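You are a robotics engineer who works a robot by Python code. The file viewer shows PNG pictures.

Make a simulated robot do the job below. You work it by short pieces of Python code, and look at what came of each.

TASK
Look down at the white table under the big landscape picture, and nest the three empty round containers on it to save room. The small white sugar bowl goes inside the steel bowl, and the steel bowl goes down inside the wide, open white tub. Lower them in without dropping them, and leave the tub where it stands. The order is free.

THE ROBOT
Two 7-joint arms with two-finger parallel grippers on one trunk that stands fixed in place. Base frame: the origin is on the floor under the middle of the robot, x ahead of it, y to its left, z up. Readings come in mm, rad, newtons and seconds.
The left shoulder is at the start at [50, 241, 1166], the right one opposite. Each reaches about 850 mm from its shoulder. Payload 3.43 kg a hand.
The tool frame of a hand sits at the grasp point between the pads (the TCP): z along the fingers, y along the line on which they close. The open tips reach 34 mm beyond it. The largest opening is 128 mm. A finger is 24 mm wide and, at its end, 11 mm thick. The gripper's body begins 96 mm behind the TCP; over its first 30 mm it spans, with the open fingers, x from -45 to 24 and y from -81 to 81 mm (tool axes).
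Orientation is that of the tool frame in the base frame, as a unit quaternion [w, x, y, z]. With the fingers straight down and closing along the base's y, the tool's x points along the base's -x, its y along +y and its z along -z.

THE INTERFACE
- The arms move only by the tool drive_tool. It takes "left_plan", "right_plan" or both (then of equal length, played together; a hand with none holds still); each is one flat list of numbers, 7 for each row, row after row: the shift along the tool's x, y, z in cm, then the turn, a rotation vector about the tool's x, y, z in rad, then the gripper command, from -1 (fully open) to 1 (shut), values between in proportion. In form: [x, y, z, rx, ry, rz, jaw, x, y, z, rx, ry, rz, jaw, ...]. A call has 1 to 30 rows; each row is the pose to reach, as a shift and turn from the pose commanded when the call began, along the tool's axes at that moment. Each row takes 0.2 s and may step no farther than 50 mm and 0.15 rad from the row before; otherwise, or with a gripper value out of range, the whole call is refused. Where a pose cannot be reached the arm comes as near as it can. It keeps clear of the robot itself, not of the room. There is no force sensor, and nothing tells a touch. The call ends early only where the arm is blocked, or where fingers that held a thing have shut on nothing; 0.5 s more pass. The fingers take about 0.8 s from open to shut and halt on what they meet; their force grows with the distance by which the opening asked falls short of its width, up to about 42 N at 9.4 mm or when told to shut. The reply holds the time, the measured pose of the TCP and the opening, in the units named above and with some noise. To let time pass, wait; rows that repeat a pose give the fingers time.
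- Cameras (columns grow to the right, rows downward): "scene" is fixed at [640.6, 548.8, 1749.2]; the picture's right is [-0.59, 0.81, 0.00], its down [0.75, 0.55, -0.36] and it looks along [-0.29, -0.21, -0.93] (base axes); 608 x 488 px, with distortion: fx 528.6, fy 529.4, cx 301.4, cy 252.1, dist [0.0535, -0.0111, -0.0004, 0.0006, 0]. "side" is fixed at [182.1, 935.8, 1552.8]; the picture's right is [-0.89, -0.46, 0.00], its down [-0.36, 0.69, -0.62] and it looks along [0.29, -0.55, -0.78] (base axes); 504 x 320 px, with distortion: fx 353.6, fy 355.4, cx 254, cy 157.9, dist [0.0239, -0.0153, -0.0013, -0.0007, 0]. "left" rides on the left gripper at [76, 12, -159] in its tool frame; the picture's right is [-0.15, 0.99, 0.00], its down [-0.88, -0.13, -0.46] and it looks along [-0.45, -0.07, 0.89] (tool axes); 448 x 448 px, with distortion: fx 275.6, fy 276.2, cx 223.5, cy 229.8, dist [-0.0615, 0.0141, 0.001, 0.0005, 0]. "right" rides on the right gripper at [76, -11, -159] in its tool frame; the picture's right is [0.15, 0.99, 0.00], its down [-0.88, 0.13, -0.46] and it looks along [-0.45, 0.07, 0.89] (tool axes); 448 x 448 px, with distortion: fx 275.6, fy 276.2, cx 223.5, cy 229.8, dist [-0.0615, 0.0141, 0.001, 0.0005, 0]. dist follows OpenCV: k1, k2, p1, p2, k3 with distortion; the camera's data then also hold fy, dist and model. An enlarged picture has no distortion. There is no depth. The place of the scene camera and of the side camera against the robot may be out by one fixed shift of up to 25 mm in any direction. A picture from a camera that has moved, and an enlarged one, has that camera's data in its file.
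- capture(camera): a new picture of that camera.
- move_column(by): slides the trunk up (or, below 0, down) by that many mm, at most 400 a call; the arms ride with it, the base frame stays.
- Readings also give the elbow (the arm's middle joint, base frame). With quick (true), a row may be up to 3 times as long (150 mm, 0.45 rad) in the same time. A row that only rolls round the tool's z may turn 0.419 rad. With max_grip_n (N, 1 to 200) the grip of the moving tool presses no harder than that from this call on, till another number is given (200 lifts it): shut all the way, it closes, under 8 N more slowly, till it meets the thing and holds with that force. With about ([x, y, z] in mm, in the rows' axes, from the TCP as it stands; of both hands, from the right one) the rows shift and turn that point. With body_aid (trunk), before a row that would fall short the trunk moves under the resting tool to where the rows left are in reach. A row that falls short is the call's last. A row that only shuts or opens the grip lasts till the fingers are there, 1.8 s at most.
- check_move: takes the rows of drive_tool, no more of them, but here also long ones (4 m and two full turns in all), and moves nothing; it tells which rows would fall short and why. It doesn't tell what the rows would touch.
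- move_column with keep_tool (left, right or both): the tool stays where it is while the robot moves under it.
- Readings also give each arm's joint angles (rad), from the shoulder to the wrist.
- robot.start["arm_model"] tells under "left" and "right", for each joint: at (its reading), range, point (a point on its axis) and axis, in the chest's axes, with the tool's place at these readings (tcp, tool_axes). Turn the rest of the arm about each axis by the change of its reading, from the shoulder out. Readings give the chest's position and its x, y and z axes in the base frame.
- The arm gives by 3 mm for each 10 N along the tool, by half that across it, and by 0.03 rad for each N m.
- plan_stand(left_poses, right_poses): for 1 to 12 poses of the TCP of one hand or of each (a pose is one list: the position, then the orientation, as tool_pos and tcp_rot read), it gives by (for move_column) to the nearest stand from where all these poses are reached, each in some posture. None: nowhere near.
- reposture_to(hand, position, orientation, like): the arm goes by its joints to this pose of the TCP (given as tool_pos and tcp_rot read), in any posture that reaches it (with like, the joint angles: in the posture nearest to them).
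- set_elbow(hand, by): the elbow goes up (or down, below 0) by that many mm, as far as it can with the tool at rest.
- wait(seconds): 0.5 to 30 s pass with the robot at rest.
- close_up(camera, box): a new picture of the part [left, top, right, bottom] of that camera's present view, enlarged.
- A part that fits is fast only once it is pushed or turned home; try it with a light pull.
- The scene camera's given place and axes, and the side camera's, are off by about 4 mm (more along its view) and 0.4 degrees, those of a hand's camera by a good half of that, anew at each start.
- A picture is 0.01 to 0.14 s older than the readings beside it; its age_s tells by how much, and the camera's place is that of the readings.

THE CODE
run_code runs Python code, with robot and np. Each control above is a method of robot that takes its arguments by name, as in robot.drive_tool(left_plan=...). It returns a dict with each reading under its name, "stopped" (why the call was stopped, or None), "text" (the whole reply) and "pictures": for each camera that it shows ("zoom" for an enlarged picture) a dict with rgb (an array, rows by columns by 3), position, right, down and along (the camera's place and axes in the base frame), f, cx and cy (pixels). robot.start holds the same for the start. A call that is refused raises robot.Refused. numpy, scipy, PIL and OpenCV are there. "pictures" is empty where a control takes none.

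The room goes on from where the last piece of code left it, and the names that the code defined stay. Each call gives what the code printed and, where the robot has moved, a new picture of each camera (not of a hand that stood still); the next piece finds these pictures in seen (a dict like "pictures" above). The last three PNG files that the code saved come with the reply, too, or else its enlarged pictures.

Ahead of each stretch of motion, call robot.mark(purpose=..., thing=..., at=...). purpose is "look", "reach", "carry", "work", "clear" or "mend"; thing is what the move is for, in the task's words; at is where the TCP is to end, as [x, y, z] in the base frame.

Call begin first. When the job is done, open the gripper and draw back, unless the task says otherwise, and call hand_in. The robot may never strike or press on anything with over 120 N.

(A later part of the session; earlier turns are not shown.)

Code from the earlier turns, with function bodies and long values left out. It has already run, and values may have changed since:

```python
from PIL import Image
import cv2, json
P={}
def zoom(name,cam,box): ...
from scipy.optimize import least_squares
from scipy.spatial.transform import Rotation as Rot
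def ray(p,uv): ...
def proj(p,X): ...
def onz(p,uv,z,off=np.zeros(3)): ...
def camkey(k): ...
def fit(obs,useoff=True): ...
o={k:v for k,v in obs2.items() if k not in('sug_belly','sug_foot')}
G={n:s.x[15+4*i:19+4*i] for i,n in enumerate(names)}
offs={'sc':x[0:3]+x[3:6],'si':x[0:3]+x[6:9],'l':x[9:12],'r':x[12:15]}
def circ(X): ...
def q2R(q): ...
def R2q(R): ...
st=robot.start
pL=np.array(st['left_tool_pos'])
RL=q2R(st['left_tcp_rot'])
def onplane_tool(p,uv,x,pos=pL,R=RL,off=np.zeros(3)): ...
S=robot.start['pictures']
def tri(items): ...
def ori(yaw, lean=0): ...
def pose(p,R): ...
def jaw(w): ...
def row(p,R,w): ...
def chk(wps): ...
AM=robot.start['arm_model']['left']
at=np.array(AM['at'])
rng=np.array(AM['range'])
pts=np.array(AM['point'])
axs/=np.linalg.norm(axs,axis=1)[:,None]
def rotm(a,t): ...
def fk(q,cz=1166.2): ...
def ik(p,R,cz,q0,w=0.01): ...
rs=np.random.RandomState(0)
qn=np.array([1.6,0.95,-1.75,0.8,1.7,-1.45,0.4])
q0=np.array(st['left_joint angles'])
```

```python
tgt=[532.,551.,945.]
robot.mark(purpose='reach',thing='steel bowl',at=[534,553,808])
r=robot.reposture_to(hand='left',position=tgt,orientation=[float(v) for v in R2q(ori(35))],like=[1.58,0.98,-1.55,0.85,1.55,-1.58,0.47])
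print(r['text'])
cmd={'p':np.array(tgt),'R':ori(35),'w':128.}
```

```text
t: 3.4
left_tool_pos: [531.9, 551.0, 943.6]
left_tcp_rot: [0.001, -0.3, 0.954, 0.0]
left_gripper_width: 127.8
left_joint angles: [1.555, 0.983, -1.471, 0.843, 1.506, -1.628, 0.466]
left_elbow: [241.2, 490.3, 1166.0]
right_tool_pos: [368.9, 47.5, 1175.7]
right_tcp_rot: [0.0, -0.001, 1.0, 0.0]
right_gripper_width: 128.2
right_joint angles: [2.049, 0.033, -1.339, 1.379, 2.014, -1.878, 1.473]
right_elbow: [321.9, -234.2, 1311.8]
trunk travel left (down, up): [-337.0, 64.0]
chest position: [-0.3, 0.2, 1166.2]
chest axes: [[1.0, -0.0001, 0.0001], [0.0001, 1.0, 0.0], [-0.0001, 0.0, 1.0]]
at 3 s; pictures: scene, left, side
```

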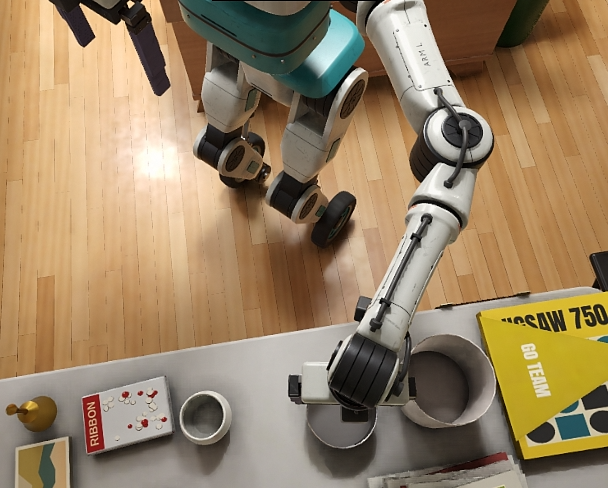

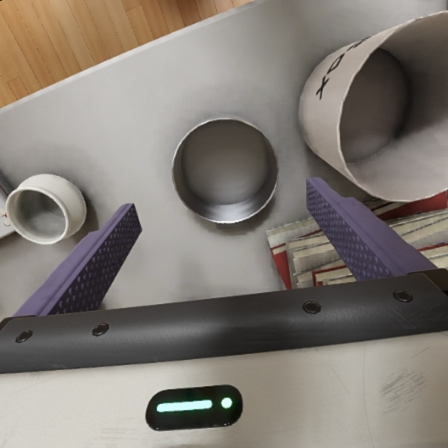

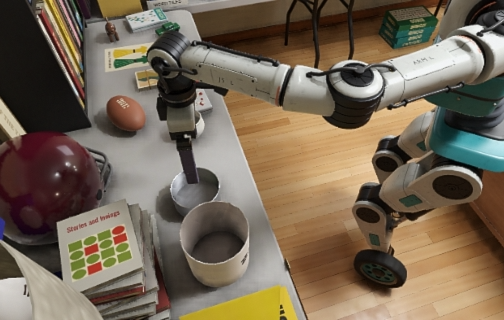

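```python
r1=r
def circle_pts(c,n=72):
    t=np.linspace(0,2*np.pi,n,endpoint=False);return np.c_[c[0]+c[3]*np.cos(t),c[1]+c[3]*np.sin(t),np.full(n,c[2])]
def overlay(name,p,cs,off=np.zeros(3),sc=2,extra=None):
    im=cv2.resize(p['rgb'],None,fx=sc,fy=sc,interpolation=cv2.INTER_CUBIC).copy()
    for c in cs:
        for u in proj(p,circle_pts(c)-off):
            if np.abs(u).max()<3000: cv2.circle(im,tuple(int(round(v)) for v in (u+.5)*sc-.5),1,(255,0,0),-1)
    if extra is not None:
        for u in proj(p,np.array(extra)-off): cv2.circle(im,tuple(int(round(v)) for v in (u+.5)*sc-.5),2,(0,255,0),-1)
    Image.fromarray(im).save(name+'.png')
def zo(name,cam,box):
    P[name]=robot.close_up(camera=cam, box=box)['pictures']['zoom'];return P[name]
overlay('a',zo('l2_st','left',[160,105,290,235]),[G['steel'],G['st_floor']])
overlay('b',zo('l2_tub','left',[290,5,448,210]),[G['tub'],G['tub_floor']])
overlay('c',zo('l2_sug','left',[0,160,100,260]),[G['sugar'],G['sug_in']])
```

```text
at 3 s; pictures: a.png, b.png, c.png
```

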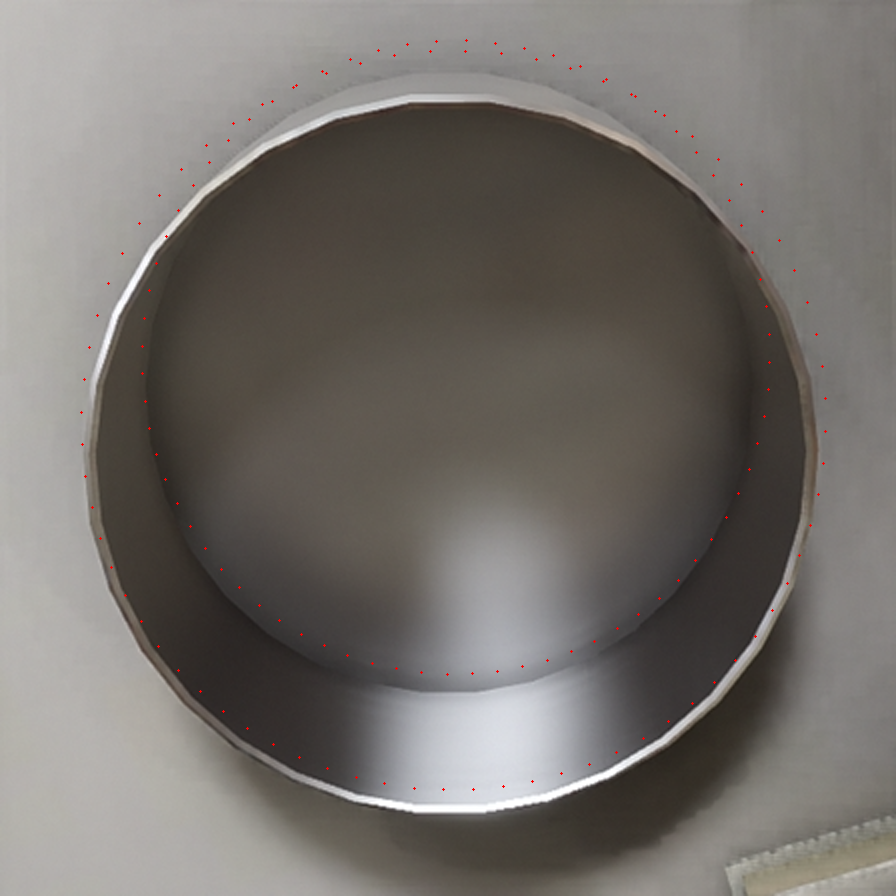

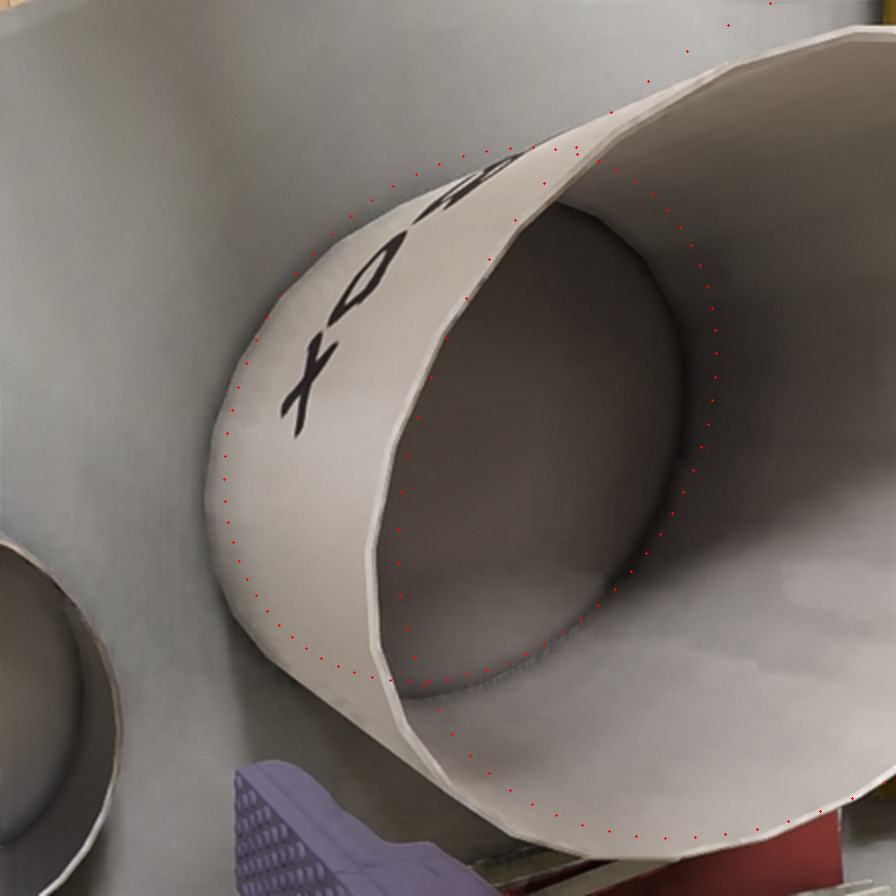

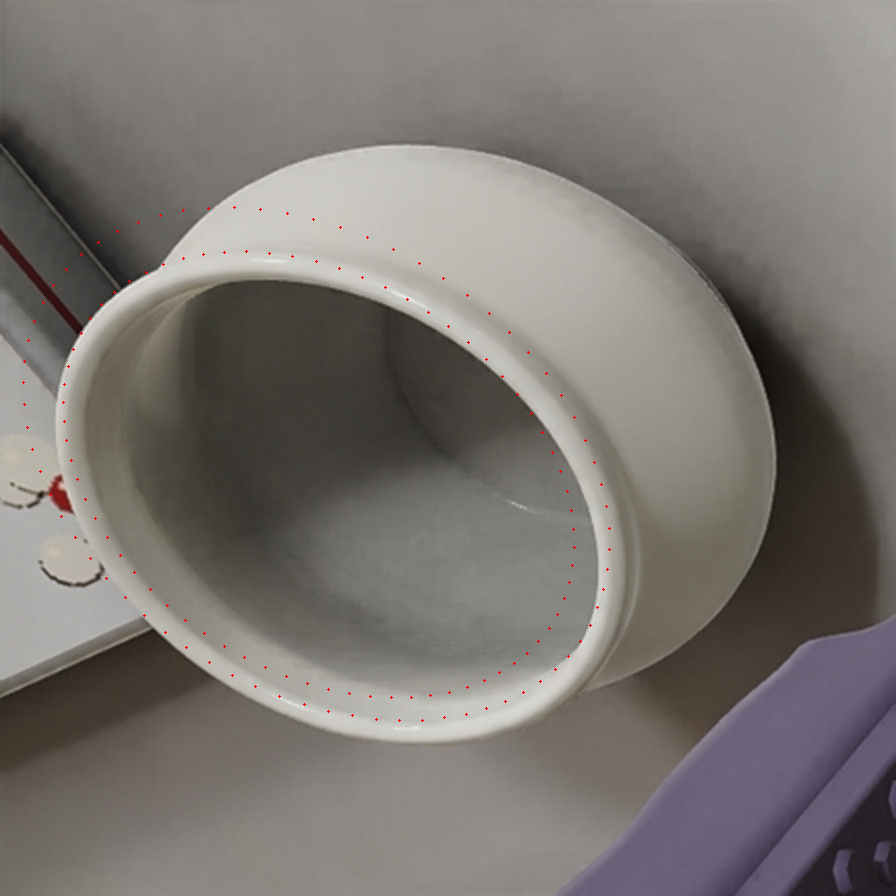

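```python
def h(l): return [((u+.5)/2-.5,(v+.5)/2-.5) for u,v in l]
O={k:dict(v) for k,v in o.items()}
O['steel']['l2_st']=h([(412,98),(490,98),(565,113),(636,146),(700,194),(748,251),(785,317),(806,385),(812,455),(807,522),(790,587),(758,646),(716,698),(668,741),(612,774),(550,797),(485,808),(420,808),(356,797),(295,776),(238,744),(188,702),(147,650),(116,591),(97,525),(90,455),(97,385),(118,317),(153,252),(203,194),(265,146),(335,114)])
O['st_floor']['l2_st']=h([(146,380),(155,460),(185,540),(240,615),(330,668),(450,692),(560,672),(650,620),(720,530),(752,420)])
O['st_base']['l2_st']=h([(350,92),(400,76),(450,72),(500,76),(550,92)])
O['tub']['l2_tub']=h([(856,33),(732,66),(618,133),(518,228),(443,335),(394,445),(371,550),(375,645),(402,725),(450,786),(518,833),(595,855),(680,857),(765,838),(850,803)])
O['tub_floor']['l2_tub']=h([(560,203),(598,216),(643,257),(675,315),(688,385),(680,465),(652,540),(605,600),(545,655),(480,685),(415,697)])
O['tub_base']['l2_tub']=h([(337,240),(283,293),(240,358),(213,428),(205,497),(212,560),(235,620)])
O['sugar']['l2_sug']=h([(57,420),(75,345),(125,290),(200,258),(280,253),(380,277),(480,333),(570,425),(620,520),(624,600),(590,680),(520,728),(430,743),(330,727),(230,683),(140,610),(80,520)])
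O['sug_in']['l2_sug']=h([(270,280),(360,293),(450,340),(530,405),(585,500),(598,570),(580,645),(86,420),(100,355),(145,308),(200,285)])
fing=[('l_f1',(379,71),(12,-63.9,34)),('l_f1',(400,142),(-12,-63.9,34)),('l_f2',(45,90),(12,63.9,34)),('l_f2',(45,167),(-12,63.9,34))]
def ck(k):
    k=k.split('_')[0]
    return 'sc' if k.startswith('sc') else 'si' if k.startswith('si') else k[0]
def corr(p,c,shift=np.zeros(3)):
    A=np.stack([p['right'],p['down'],p['along']],1)
    B=A@Rot.from_rotvec(c[3:]).as_matrix()
    q=dict(p);q['position']=p['position']+A@c[:3]+shift;q['right'],q['down'],q['along']=B.T;return q
CI={'sc':3,'si':9,'l':15,'r':21}
def C(k,x=None,p=None):
    x=X if x is None else x
    c=ck(k);return corr(P[k] if p is None else p,x[CI[c]:CI[c]+6],x[:3] if c in('sc','si') else np.zeros(3))
def bundle(O,G):
    names=list(O)
    def res(x):
        r=[];cams={}
        for i,n in enumerate(names):
            cx,cy,z,R=x[27+4*i:31+4*i]
            for k,uv in O[n].items():
                if k not in cams: cams[k]=C(k,x)
                Y=onz(cams[k],uv,z)
                sg=(0.4 if k[0]=='l' and k[1]!='_' else 0.8)*(1 if n in('tub','steel') else 2.5)
                r+=list((np.hypot(Y[:,0]-cx,Y[:,1]-cy)-R)/sg)
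        r+=list(x[:3]/14)
        for c,i in CI.items():
            f=1 if c in('sc','si') else .55
            r+=list(x[i:i+3]/(np.array([2.5,2.5,4.5])*f))+list(x[i+3:i+6]/(0.005*f))
        return np.array(r)
    s=least_squares(res,np.r_[np.zeros(27),np.concatenate([G[n] for n in names])],x_scale='jac')
    cov=np.linalg.inv(s.jac.T@s.jac);sd=np.sqrt(np.diag(cov))
    G2={n:s.x[27+4*i:31+4*i] for i,n in enumerate(names)}
    for i,n in enumerate(names): print(n,G2[n].round(1),sd[27+4*i:31+4*i].round(1))
    print('shift',s.x[:3].round(1),{c:(s.x[i:i+3].round(1),np.degrees(s.x[i+3:i+6]).round(2)) for c,i in CI.items()},np.std(s.fun))
    return s.x,G2
X,G=bundle(O,G)
for k,uv,pt in fing:
    print(pt,onplane_tool(P[k],[uv],pt[0]).round(1),onplane_tool(C(k),[uv],pt[0]).round(1), ((onz(C(k),[uv],pL[2]-34)-pL)@RL).round(1))
```

```text
tub [408.5 670.  874.9  71.2] [0.8 0.8 2.  0.2]
steel [542.7 557.5 794.6  61.2] [1.  0.9 2.1 0.2]
sugar [689.4 371.2 803.1  39.3] [1.5 1.1 2.3 0.2]
tub_base [408.9 670.2 739.4  70.3] [0.9 0.9 4.5 1. ]
tub_floor [409.  670.3 743.3  67.1] [0.8 1.  2.9 0.8]
st_floor [542.6 557.6 743.2  58.9] [1.1 0.9 3.  0.6]
st_base [543.4 557.9 738.3  60.9] [1.3 1.2 2.7 0.9]
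sug_in [688.6 371.9 804.6  34.9] [1.6 1.3 2.5 0.3]
shift [-1.4 -1.6 -8.3] {'sc': (array([-0.6,  0.6, -4.8]), array([-0.35, -0.04,  0.56])), 'si': (array([1.2, 1.2, 2.8]), array([0.04, 0.07, 0.  ])), 'l': (array([1.2, 1. , 0.5]), array([-0.09, -0.08,  0.07])), 'r': (array([-0.2,  1.2,  2.9]), array([-0.13, -0.2 ,  0.08]))} 0.569844191424772
(12, -63.9, 34) [[ 12.  -62.9  29.6]] [[ 12.  -60.5  25.2]] [[  9.  -64.1  34. ]]
(-12, -63.9, 34) [[-12.  -64.8  33.2]] [[-12.  -62.9  29.8]] [[-13.9 -64.6  34. ]]
(12, 63.9, 34) [[12.  63.  29.3]] [[12.  62.4 24.4]] [[ 8.7 65.  34. ]]
(-12, 63.9, 34) [[-12.   64.   33.8]] [[-12.   63.7  30.1]] [[-13.8  64.7  34. ]]
at 3 s; pictures: none, as the robot has not moved
```

```python
from scipy.spatial.transform import Slerp
from scipy.interpolate import PchipInterpolator
def path(wps,n,w):
    """smooth rows through waypoints [(p,R),..]; w: opening or function of row fraction"""
    ps=np.array([cmd['p']]+[np.array(a,float) for a,_ in wps]);Rs=Rot.from_matrix([cmd['R']]+[b for _,b in wps])
    d=np.r_[0,np.cumsum(np.maximum(np.linalg.norm(np.diff(ps,axis=0),axis=1),1e-3))];d/=d[-1]
    f=PchipInterpolator(d,ps);sl=Slerp(d,Rs);out=[]
    for i in range(1,n+1):
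        t=i/n;u=min(1.,(1-np.cos(np.pi*t))/2)
        out.append((f(u),sl(u).as_matrix(),w(t) if callable(w) else w))
    return out
def run(rows,**kw):
    r=robot.drive_tool(left_plan=[float(v) for wp in rows for v in row(*wp)],**kw)
    print('stopped',r['stopped'],'| t',r['t'],r['left_tool_pos'],r['left_tcp_rot'],'w',r['left_gripper_width'],r['left_joint angles'],r['chest position'])
    if r['stopped'] is None: cmd.update(p=np.array(rows[-1][0],float),R=rows[-1][1],w=rows[-1][2])
    else: print(r['text'])
    return r
R35=ori(35)
rows=path([((541.7,556.8,860),R35),((541.7,556.8,800),R35)],9,78)
t=chk(rows);print(t)
if 'fall short' not in t: r=run(rows)
```

```text
every row is in reach
stopped None | t 5.4 [540.1, 557.3, 826.6] [0.009, -0.301, 0.954, 0.003] w 77.6 [1.3, 0.846, -1.417, 0.588, 1.508, -1.384, 0.347] [-5.4, -4.5, 1166.5]
at 5 s; pictures: scene, right, left, side
```

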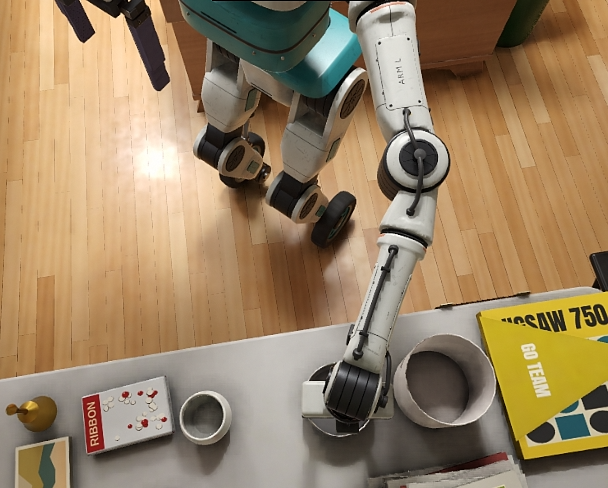

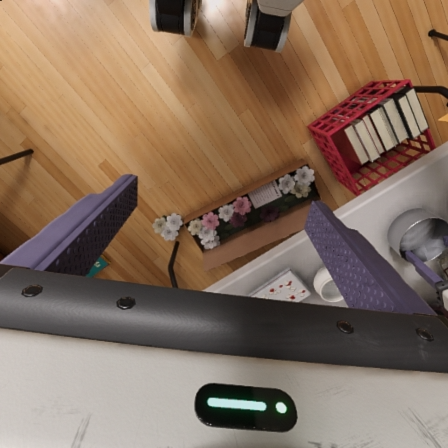

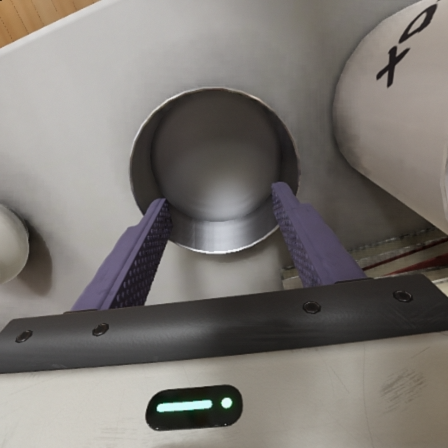

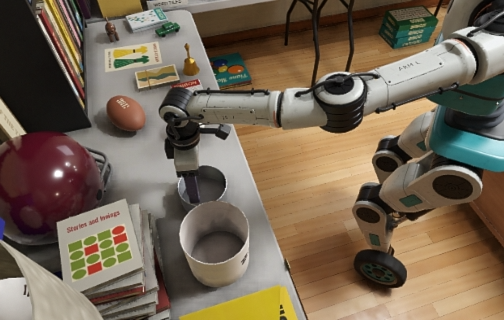

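```python
print(r['text'])
r2=r
zoom('l3_st','left',[110,70,320,280])
zoom('si3','side',[150,130,270,230])
zoom('r3','right',[370,195,448,300])
```

```text
t: 5.4
left_tool_pos: [540.1, 557.3, 826.6]
left_tcp_rot: [0.009, -0.301, 0.954, 0.003]
left_gripper_width: 77.6
left_joint angles: [1.3, 0.846, -1.417, 0.588, 1.508, -1.384, 0.347]
left_elbow: [263.3, 461.3, 1111.0]
right_tool_pos: [364.0, 43.5, 1177.4]
right_tcp_rot: [0.003, 0.0, 1.0, 0.003]
right_gripper_width: 128.2
right_joint angles: [2.046, 0.033, -1.34, 1.384, 2.012, -1.874, 1.475]
right_elbow: [321.1, -231.6, 1307.4]
left joints allow a turn about the tool's z of: [3.316, -2.618]
trunk travel left (down, up): [-337.0, 64.0]
chest position: [-5.4, -4.5, 1166.5]
chest axes: [[1.0, 0.0, 0.006], [0.0, 1.0, 0.0053], [-0.006, -0.0053, 1.0]]
at 5 s; pictures: l3_st.png, si3.png, r3.png
```

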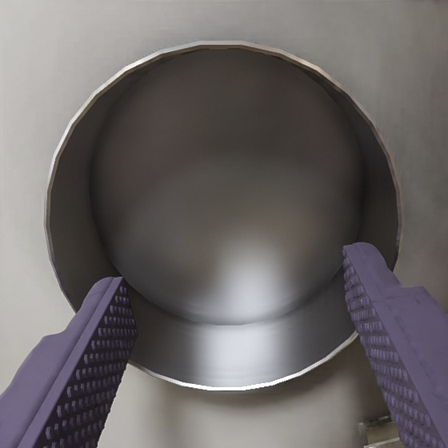

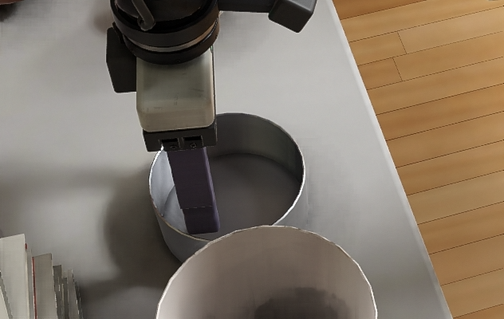

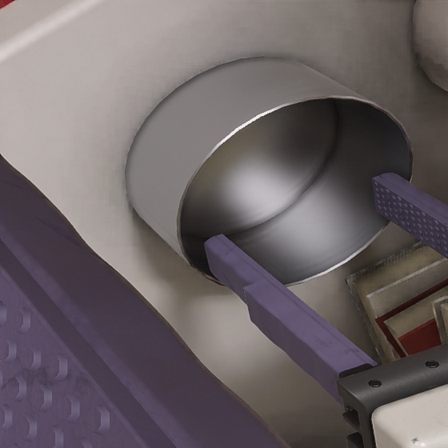

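```python
now={'l3_st':[(220,42),(270,49),(318,69),(360,106),(388,155),(401,215),(397,265),(357,336),(320,362),(275,382),(230,388),(180,383),(135,364),(72,307),(52,262),(47,205),(60,150),(92,98),(130,66),(175,48)],
'si3':[(225,113),(262,119),(290,138),(305,168),(302,197),(282,222),(190,236),(165,220),(151,195),(151,168),(160,150)],
'r3':[(333,96),(375,105),(403,128),(412,160),(385,228),(350,257),(310,278),(215,281),(190,263),(178,230),(185,190),(212,152),(250,121),(290,103)]}
def fitc(now,R=None,tilt=False,x0=(540,557,795,61)):
    def res(x):
        out=[]
        for k,uv in now.items():
            c=C(k);d=ray(c,uv);n=np.array([x[4],x[5],1.]) if tilt else np.array([0,0,1.]);n=n/np.linalg.norm(n)
            Y=c['position']+d*(((x[:3]-c['position'])@n)/(d@n))[:,None]
            out+=list(np.linalg.norm(Y-x[:3],axis=1)-(R or x[3]))
        return out
    s=least_squares(res,np.r_[x0,0,0]);return s.x,np.std(s.fun)
for tl in (False,True):
    c,e=fitc(now,tilt=tl);print(c.round(3),e)
for k in now: print(k,fitc({k:now[k]},R=61.2)[0].round(1))
p=np.array(r['left_tool_pos']);Rm=q2R(r['left_tcp_rot'])
for sx in (-12,12):
    for sy in (-49.8,49.8):
        q=p+Rm@[sx,sy,34];print(sx,sy,q.round(1),np.hypot(*(q-c[:3])[:2]).round(1))
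a,b,J=fk(np.array(r['left_joint angles']));print(a,b[:,2])
a,b,J=fk(np.array(r1['left_joint angles']));print(a,b[:,2])
for w in rows: print(w[0].round(1))
```

```text
[529.816 544.148 793.194  61.307   0.      0.   ] 1.2483490313292602
[ 5.29880e+02  5.44140e+02  7.93202e+02  6.13740e+01  7.00000e-03
 -1.00000e-03] 1.2435098075423188
l3_st [528.7 545.1 793.6  61.    0.    0. ]
si3 [526.6 546.7 799.4  61.    0.    0. ]
r3 [532.4 545.  791.5  61.    0.    0. ]
-12 -49.8 [579.  523.8 792.8] 53.2
-12 49.8 [521.9 605.3 792.8] 61.7
12 -49.8 [559.4 510.  792.4] 45.1
12 49.8 [502.2 591.6 792.4] 54.9
[544.73793081 558.95800492 820.62010764] [ 0.008814    0.00791443 -0.99993008]
[532.62084347 550.45419019 945.72886381] [ 1.64321617e-03  8.60046587e-04 -9.99998525e-01]
[532.8 551.5 940.7]
[535.  552.8 928.2]
[537.9 554.5 909. ]
[540.6 556.1 885.4]
[541.7 556.8 860.2]
[541.7 556.8 836.5]
[541.7 556.8 817.1]
[541.7 556.8 804.4]
[541.7 556.8 800. ]
at 5 s; pictures: none, as the robot has not moved
```

```python
robot.mark(purpose='mend',thing='steel bowl',at=[529.5,545,845])
rows=[(np.array([541.7,556.8,z]),R35,78) for z in (815,832,843)]+[(np.array([537,552.3,846]),R35,76),(np.array([531,546.5,846]),R35,74),(np.array([529,544.8,845]),R35,74)]
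r=run(rows);print(r['text'])
```

```text
stopped None | t 7.2 [531.1, 544.6, 847.1] [0.001, -0.3, 0.954, 0.002] w 73.4 [1.354, 0.972, -1.48, 0.85, 1.534, -1.422, 0.489] [-0.3, 0.7, 1166.9]
t: 7.2
left_tool_pos: [531.1, 544.6, 847.1]
left_tcp_rot: [0.001, -0.3, 0.954, 0.002]
left_gripper_width: 73.4
left_joint angles: [1.354, 0.972, -1.48, 0.85, 1.534, -1.422, 0.489]
left_elbow: [237.6, 483.8, 1124.6]
right_tool_pos: [370.2, 48.1, 1175.1]
right_tcp_rot: [0.0, 0.0, 1.0, 0.0]
right_gripper_width: 128.2
right_joint angles: [2.049, 0.033, -1.339, 1.377, 2.014, -1.88, 1.473]
right_elbow: [325.9, -229.1, 1313.2]
left joints allow a turn about the tool's z of: [3.491, -2.443]
trunk travel left (down, up): [-337.0, 64.0]
chest position: [-0.3, 0.7, 1166.9]
chest axes: [[1.0, 0.0, 0.0], [0.0, 1.0, 0.0], [0.0, 0.0, 1.0]]
at 7 s; pictures: scene, right, left, side
```

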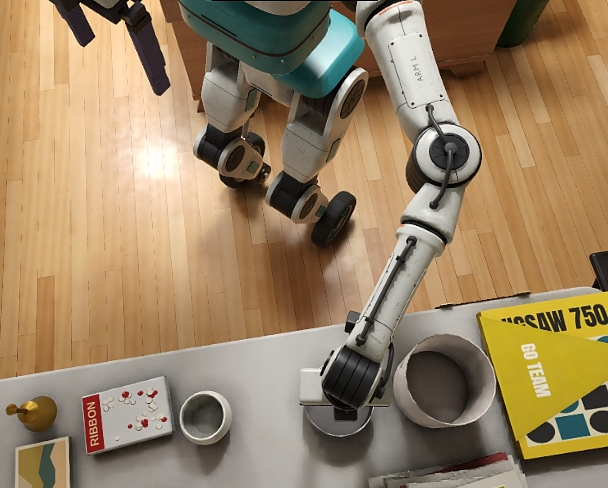

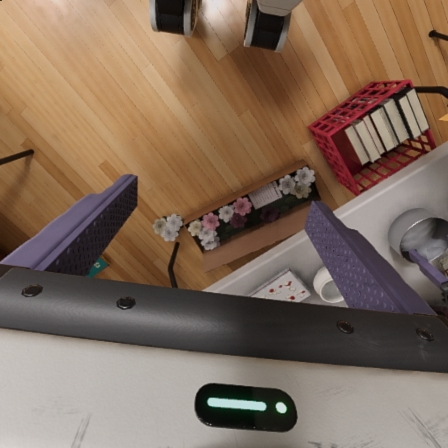

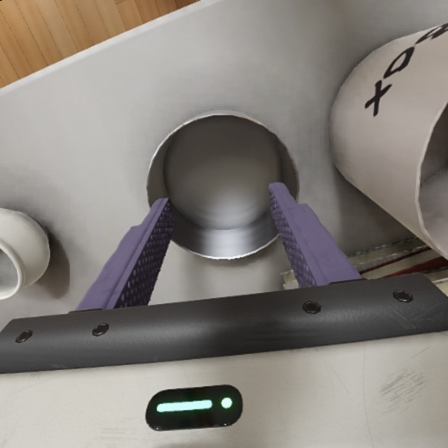

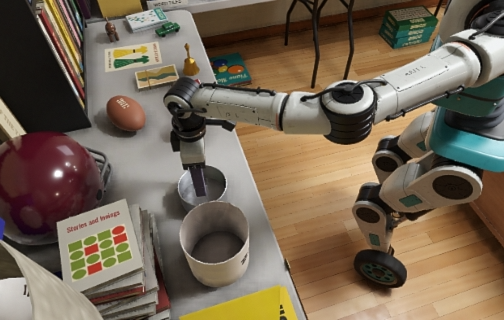

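```python
def tips(r,t=10.5,z=34):
    p=np.array(r['left_tool_pos']);Rm=q2R(r['left_tcp_rot']);w=r['left_gripper_width']/2+t
    return [p+Rm@[sx,sy,z] for sx in (-12,12) for sy in (-w,w)]
stc=np.array([529.5,544.6,794,61.2])
zo('l4_st','left',[125,90,320,285]);overlay('a',C('l4_st'),[stc],extra=tips(r))
zo('r4','right',[370,195,448,300]);overlay('b',C('r4'),[stc],extra=tips(r))
zo('si4','side',[150,130,270,230]);overlay('c',C('si4'),[stc,G['tub']],extra=tips(r))
```

```text
at 7 s; pictures: a.png, b.png, c.png
```

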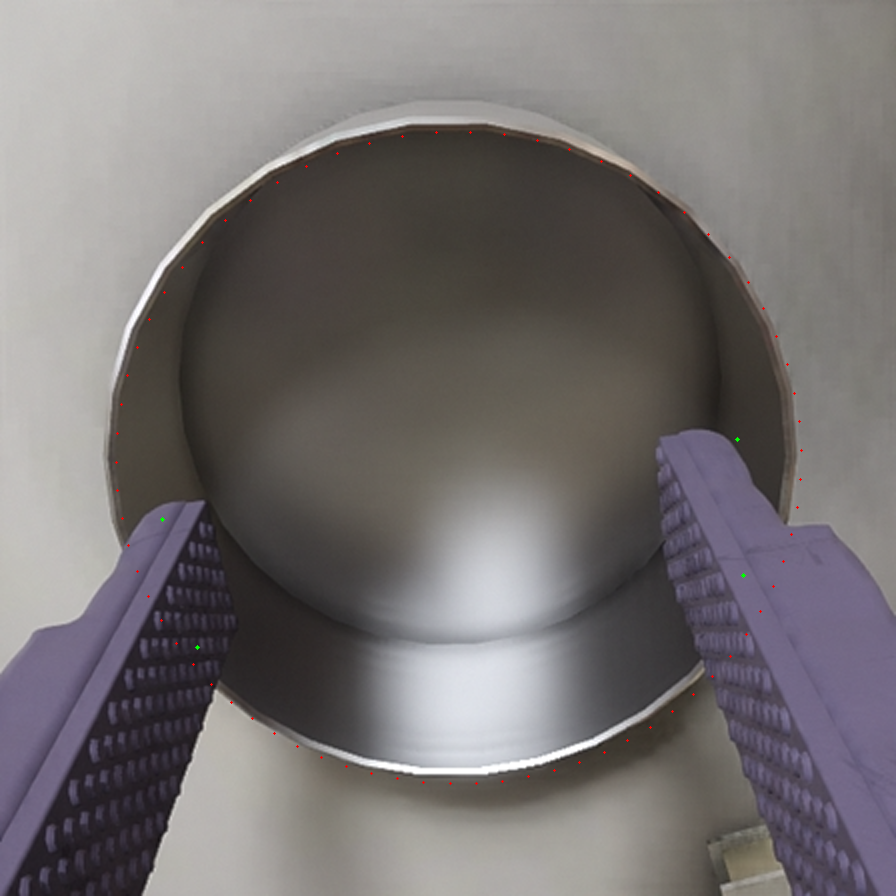

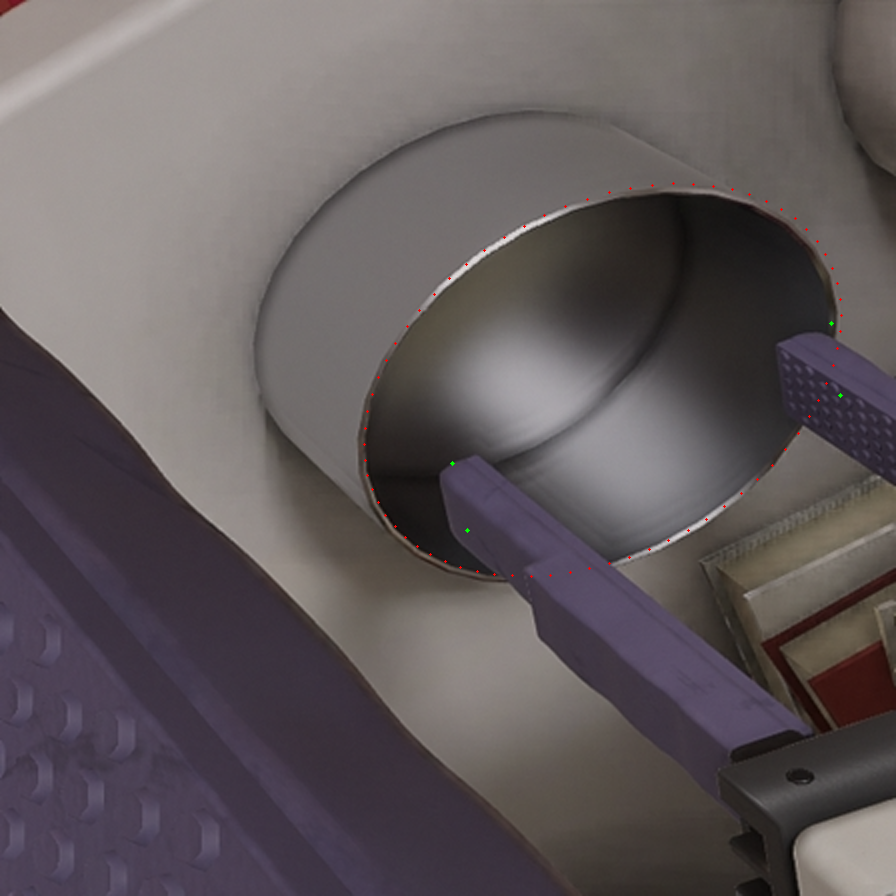

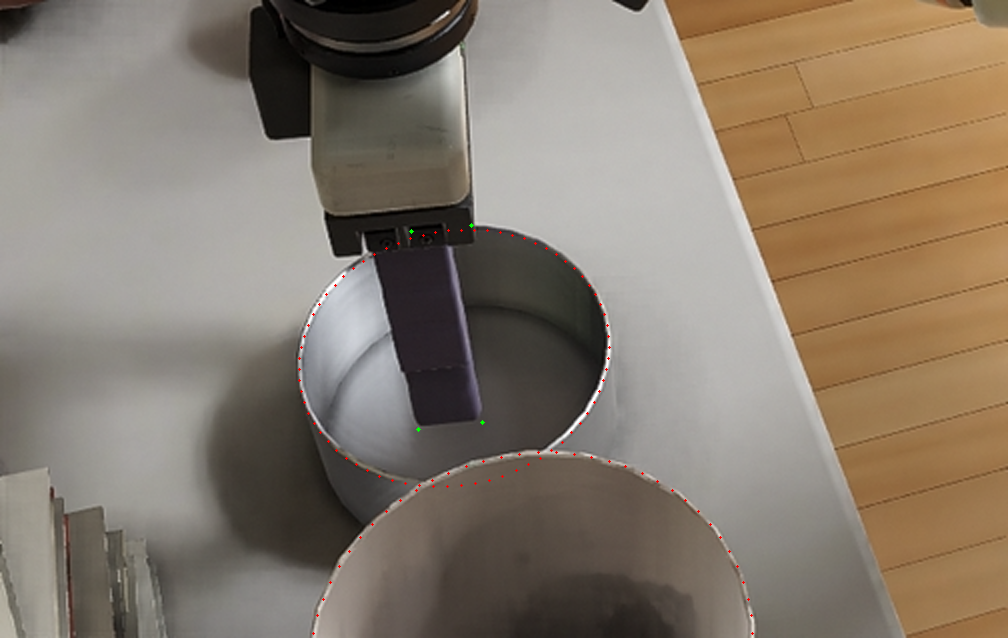

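```python
robot.mark(purpose='reach',thing='steel bowl',at=[529,544.6,799])
rows=path([((529,544.6,799),R35)],6,74)
r=run(rows)
if abs(r['left_tool_pos'][2]-799)<3.5:
    r=run([(cmd['p'],R35,w) for w in (86,94,100,105,105)],max_grip_n=25)
    zo('l5_st','left',[100,100,350,350]);overlay('a',C('l5_st'),[stc],extra=tips(r))
    zo('r5','right',[370,195,448,300]);overlay('b',C('r5'),[stc],extra=tips(r))
    zo('si5','side',[150,130,270,230]);overlay('c',C('si5'),[stc,G['tub']],extra=tips(r))
```

```text
stopped None | t 8.7 [529.3, 545.7, 800.4] [0.0, -0.3, 0.954, 0.002] w 73.4 [1.262, 0.916, -1.466, 0.754, 1.543, -1.337, 0.442] [-0.3, 0.7, 1167.0]
stopped None | t 24.7 [530.3, 545.4, 798.7] [0.001, -0.3, 0.954, 0.001] w 90.5 [1.26, 0.916, -1.464, 0.752, 1.541, -1.337, 0.442] [-0.2, 0.8, 1166.9]
at 27 s; pictures: scene, left, side, a.png, b.png, c.png
```

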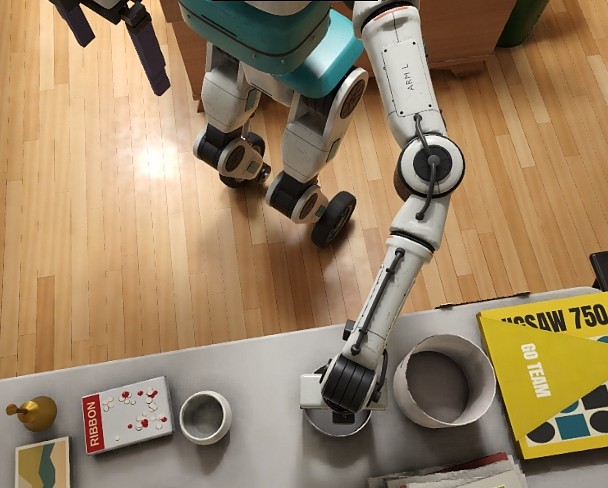

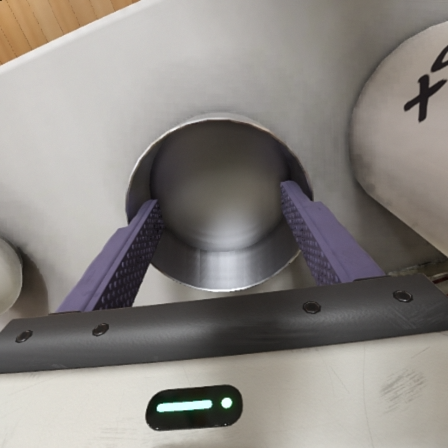

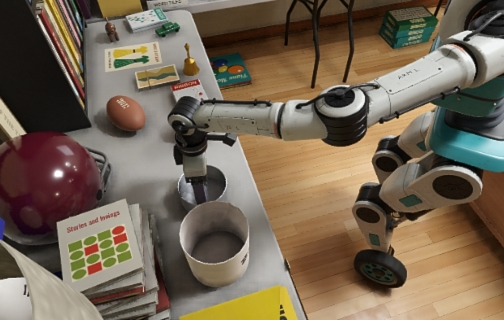

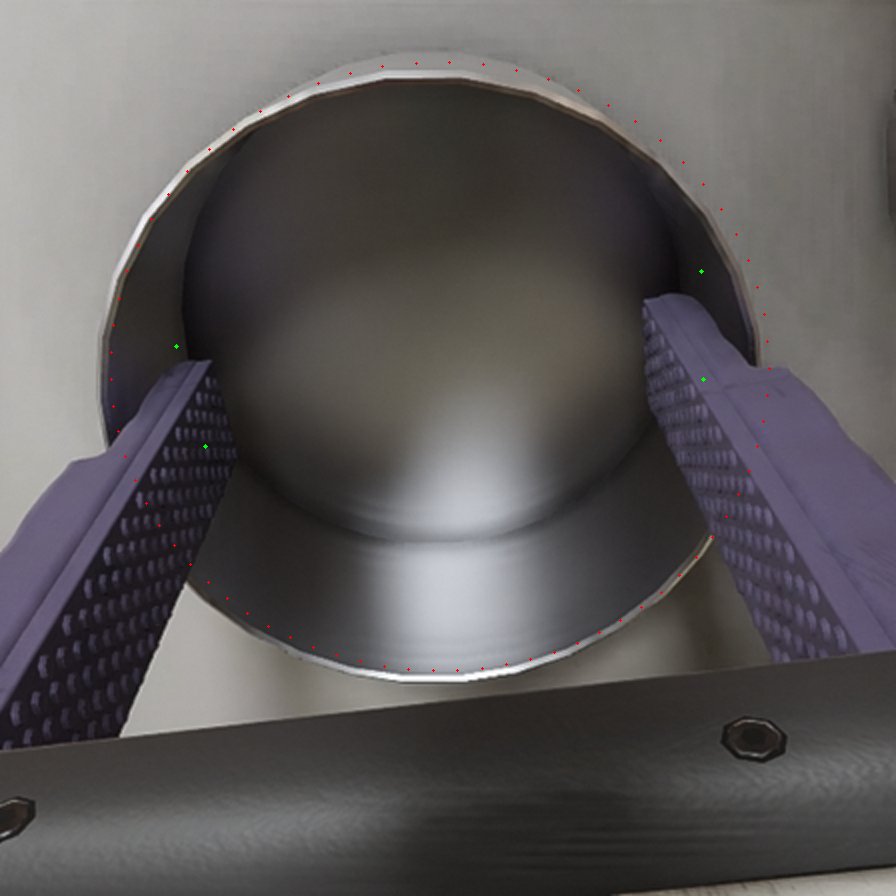

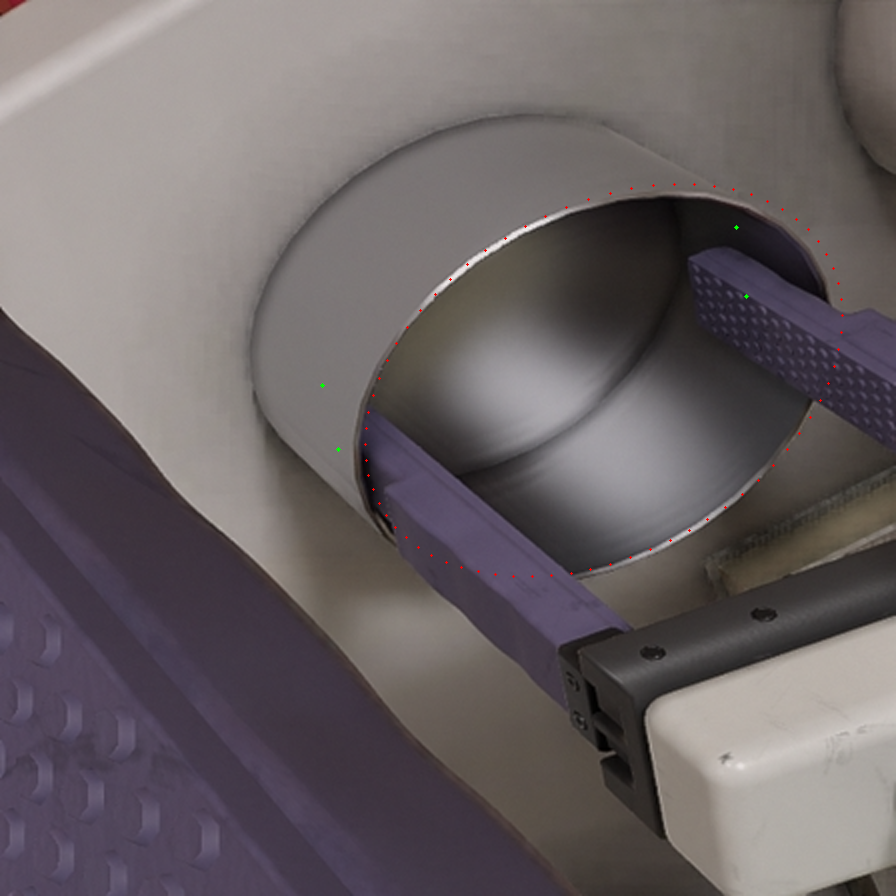

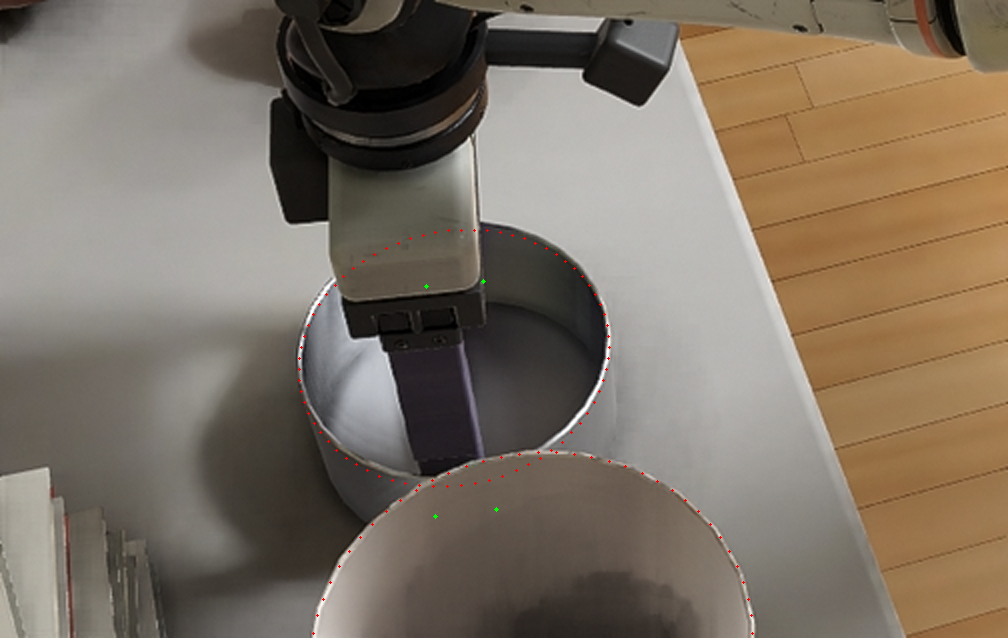

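```python
print(r['text'])
for i in range(3):
    c=robot.capture(camera='left');print(c['text'],{k:v for k,v in c['pictures']['left'].items() if k in('position','along','right')})
print(P['l5_st']['position'],np.array(r['left_tool_pos'])+q2R(r['left_tcp_rot'])@[76,12,-159])
print(chk([((529,544.6,960),R35,105),((408.5,670,960),R35,105),((408.5,670,803),R35,105)]))
```

```text
t: 24.7
left_tool_pos: [530.3, 545.4, 798.7]
left_tcp_rot: [0.001, -0.3, 0.954, 0.001]
left_gripper_width: 90.5
left_joint angles: [1.26, 0.916, -1.464, 0.752, 1.541, -1.337, 0.442]
left_elbow: [247.1, 474.6, 1106.3]
right_tool_pos: [370.4, 48.1, 1174.8]
right_tcp_rot: [0.0, 0.0, 1.0, 0.0]
right_gripper_width: 128.2
right_joint angles: [2.049, 0.033, -1.339, 1.379, 2.014, -1.878, 1.473]
right_elbow: [325.9, -229.1, 1313.2]
left joints allow a turn about the tool's z of: [3.316, -2.443]
trunk travel left (down, up): [-337.0, 64.0]
chest position: [-0.2, 0.8, 1166.9]
chest axes: [[1.0, 0.0, -0.0001], [0.0, 1.0, -0.0001], [0.0001, 0.0001, 1.0]]
taken {'position': array([462.3, 510.3, 959.5]), 'right': array([-0.4478,  0.8941,  0.0018]), 'along': array([ 0.4088,  0.2066, -0.8889])}
taken {'position': array([462.3, 510.3, 959.5]), 'right': array([-0.4478,  0.8941,  0.0018]), 'along': array([ 0.4088,  0.2066, -0.8889])}
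taken {'position': array([462.3, 510.3, 959.5]), 'right': array([-0.4478,  0.8941,  0.0018]), 'along': array([ 0.4088,  0.2066, -0.8889])}
[462.3 510.3 959.5] [460.9025769  511.34439056 957.52447271]
every row is in reach
at 30 s; pictures: scene, side
```

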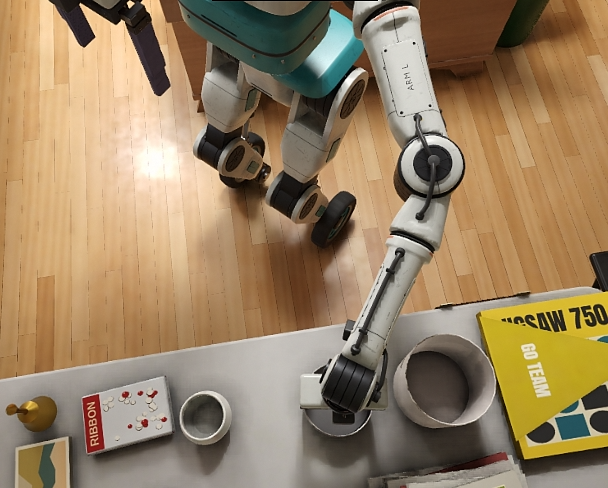

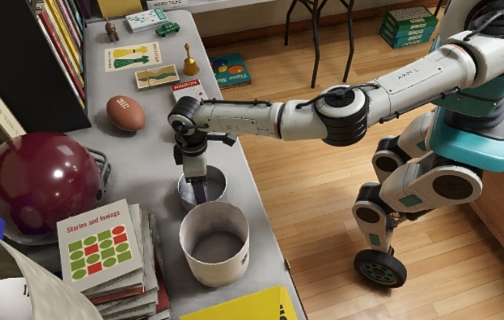

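```python
robot.mark(purpose='carry',thing='steel bowl',at=[408.5,670,803])
rows=path([((529,544.6,824),R35)],4,105)
r=run(rows)
def held(r,c_tool,R):
    p=np.array(r['left_tool_pos'])+q2R(r['left_tcp_rot'])@c_tool;return np.r_[p,R]
hb=held(r,[0,0,5],61.2)
zo('l6_st','left',[100,100,350,350]);overlay('a',C('l6_st'),[hb],extra=tips(r))
zo('r6','right',[370,195,448,300]);overlay('b',C('r6'),[hb],extra=tips(r))
zo('si6','side',[150,130,270,230]);overlay('c',C('si6'),[hb,G['tub']],extra=tips(r))
```

```text
stopped None | t 32.4 [528.1, 544.1, 823.3] [0.001, -0.3, 0.954, 0.001] w 90.5 [1.3, 0.949, -1.454, 0.813, 1.525, -1.386, 0.469] [-0.2, 0.8, 1166.9]
at 35 s; pictures: scene, left, side, a.png, b.png, c.png
```

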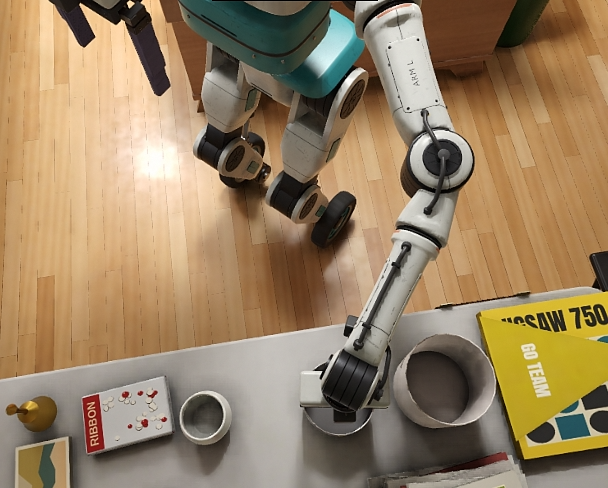

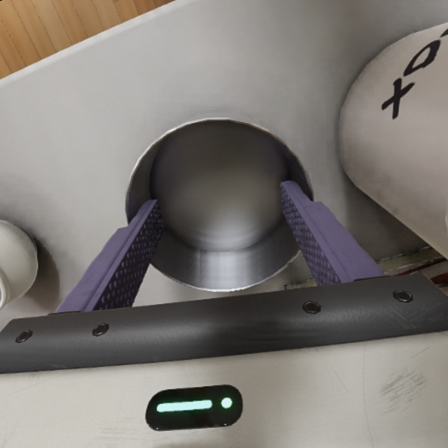

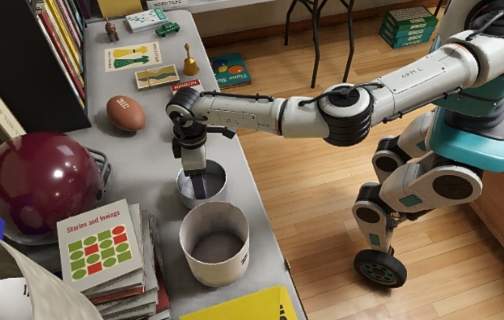

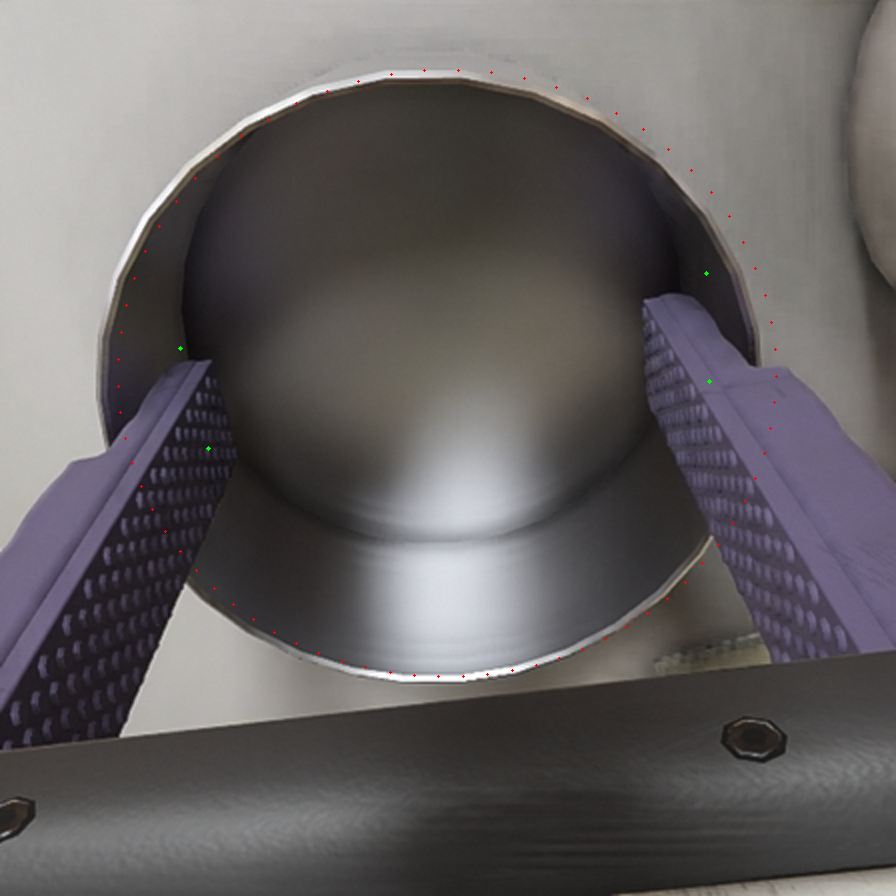

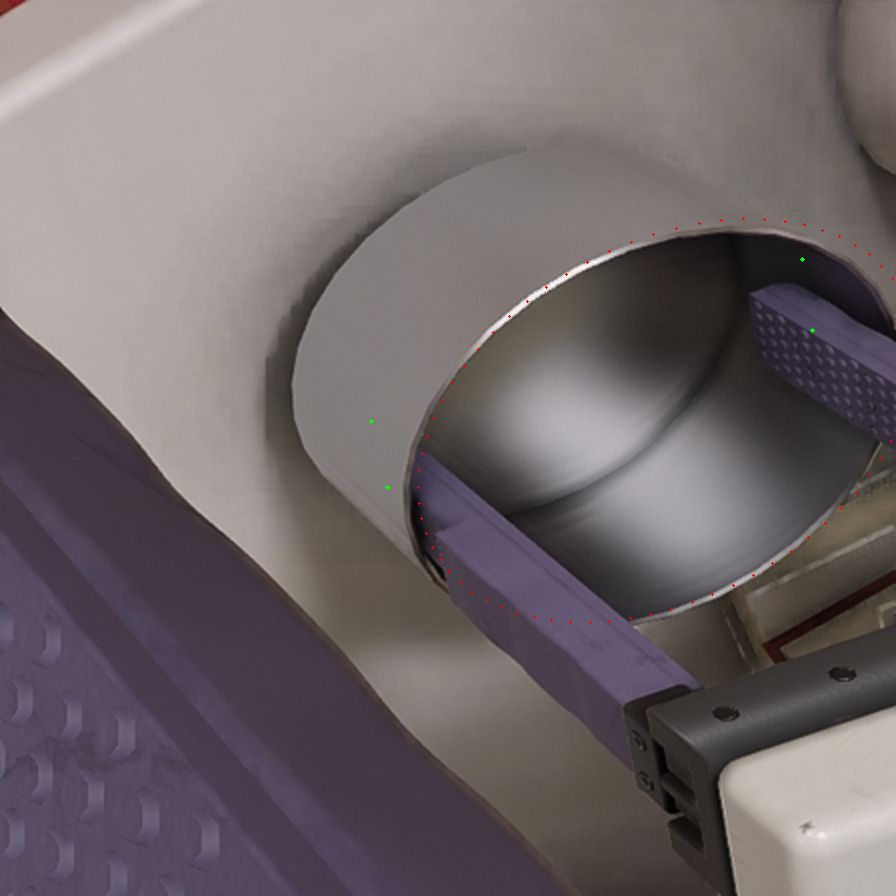

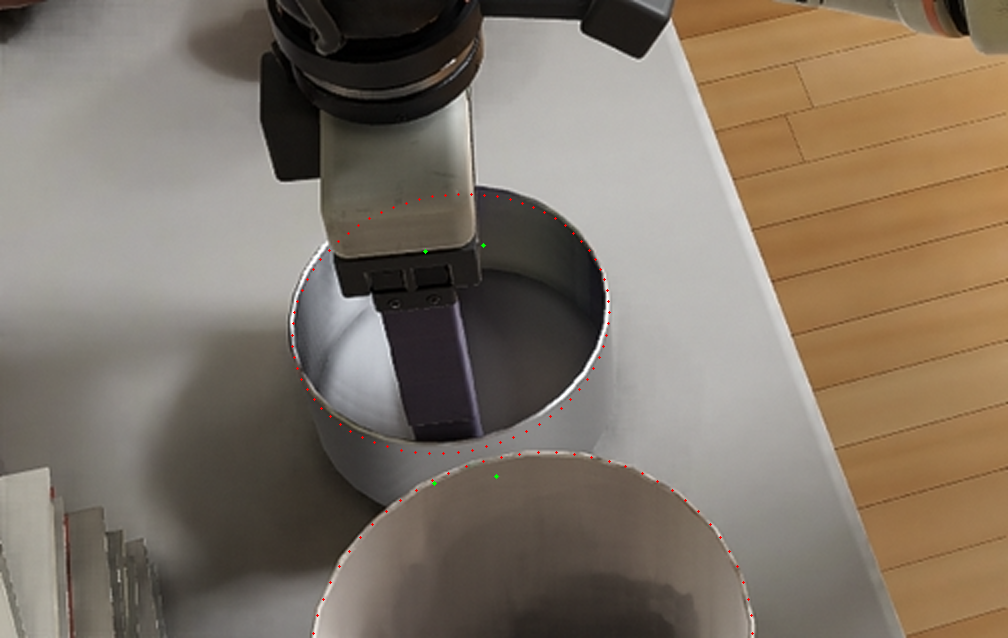

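```python
rows=path([((526,548,915),R35),((502,573,958),R35),((445,632,963),R35),((407.2,671.8,949),R35)],15,105)
t=chk(rows);print(t)
if 'fall short' not in t:
    r=run(rows)
    hb=held(r,[0,-3,5],61.2);hb2=held(r,[0,-3,60],61)
    zo('l7','left',[100,80,350,330]);overlay('a',C('l7'),[hb,G['tub']])
    zo('sc7','scene',[380,310,520,450]);overlay('b',C('sc7'),[hb,G['tub']])
    zo('si7','side',[150,175,280,295]);overlay('c',C('si7'),[hb,hb2,G['tub']])
```

```text
every row is in reach
stopped None | t 40.4 [406.8, 671.8, 947.6] [0.001, -0.3, 0.954, 0.001] w 90.5 [1.497, 1.351, -1.396, 0.967, 1.497, -1.644, 0.225] [-0.2, 0.8, 1166.8]
at 43 s; pictures: scene, left, side, a.png, b.png, c.png
```

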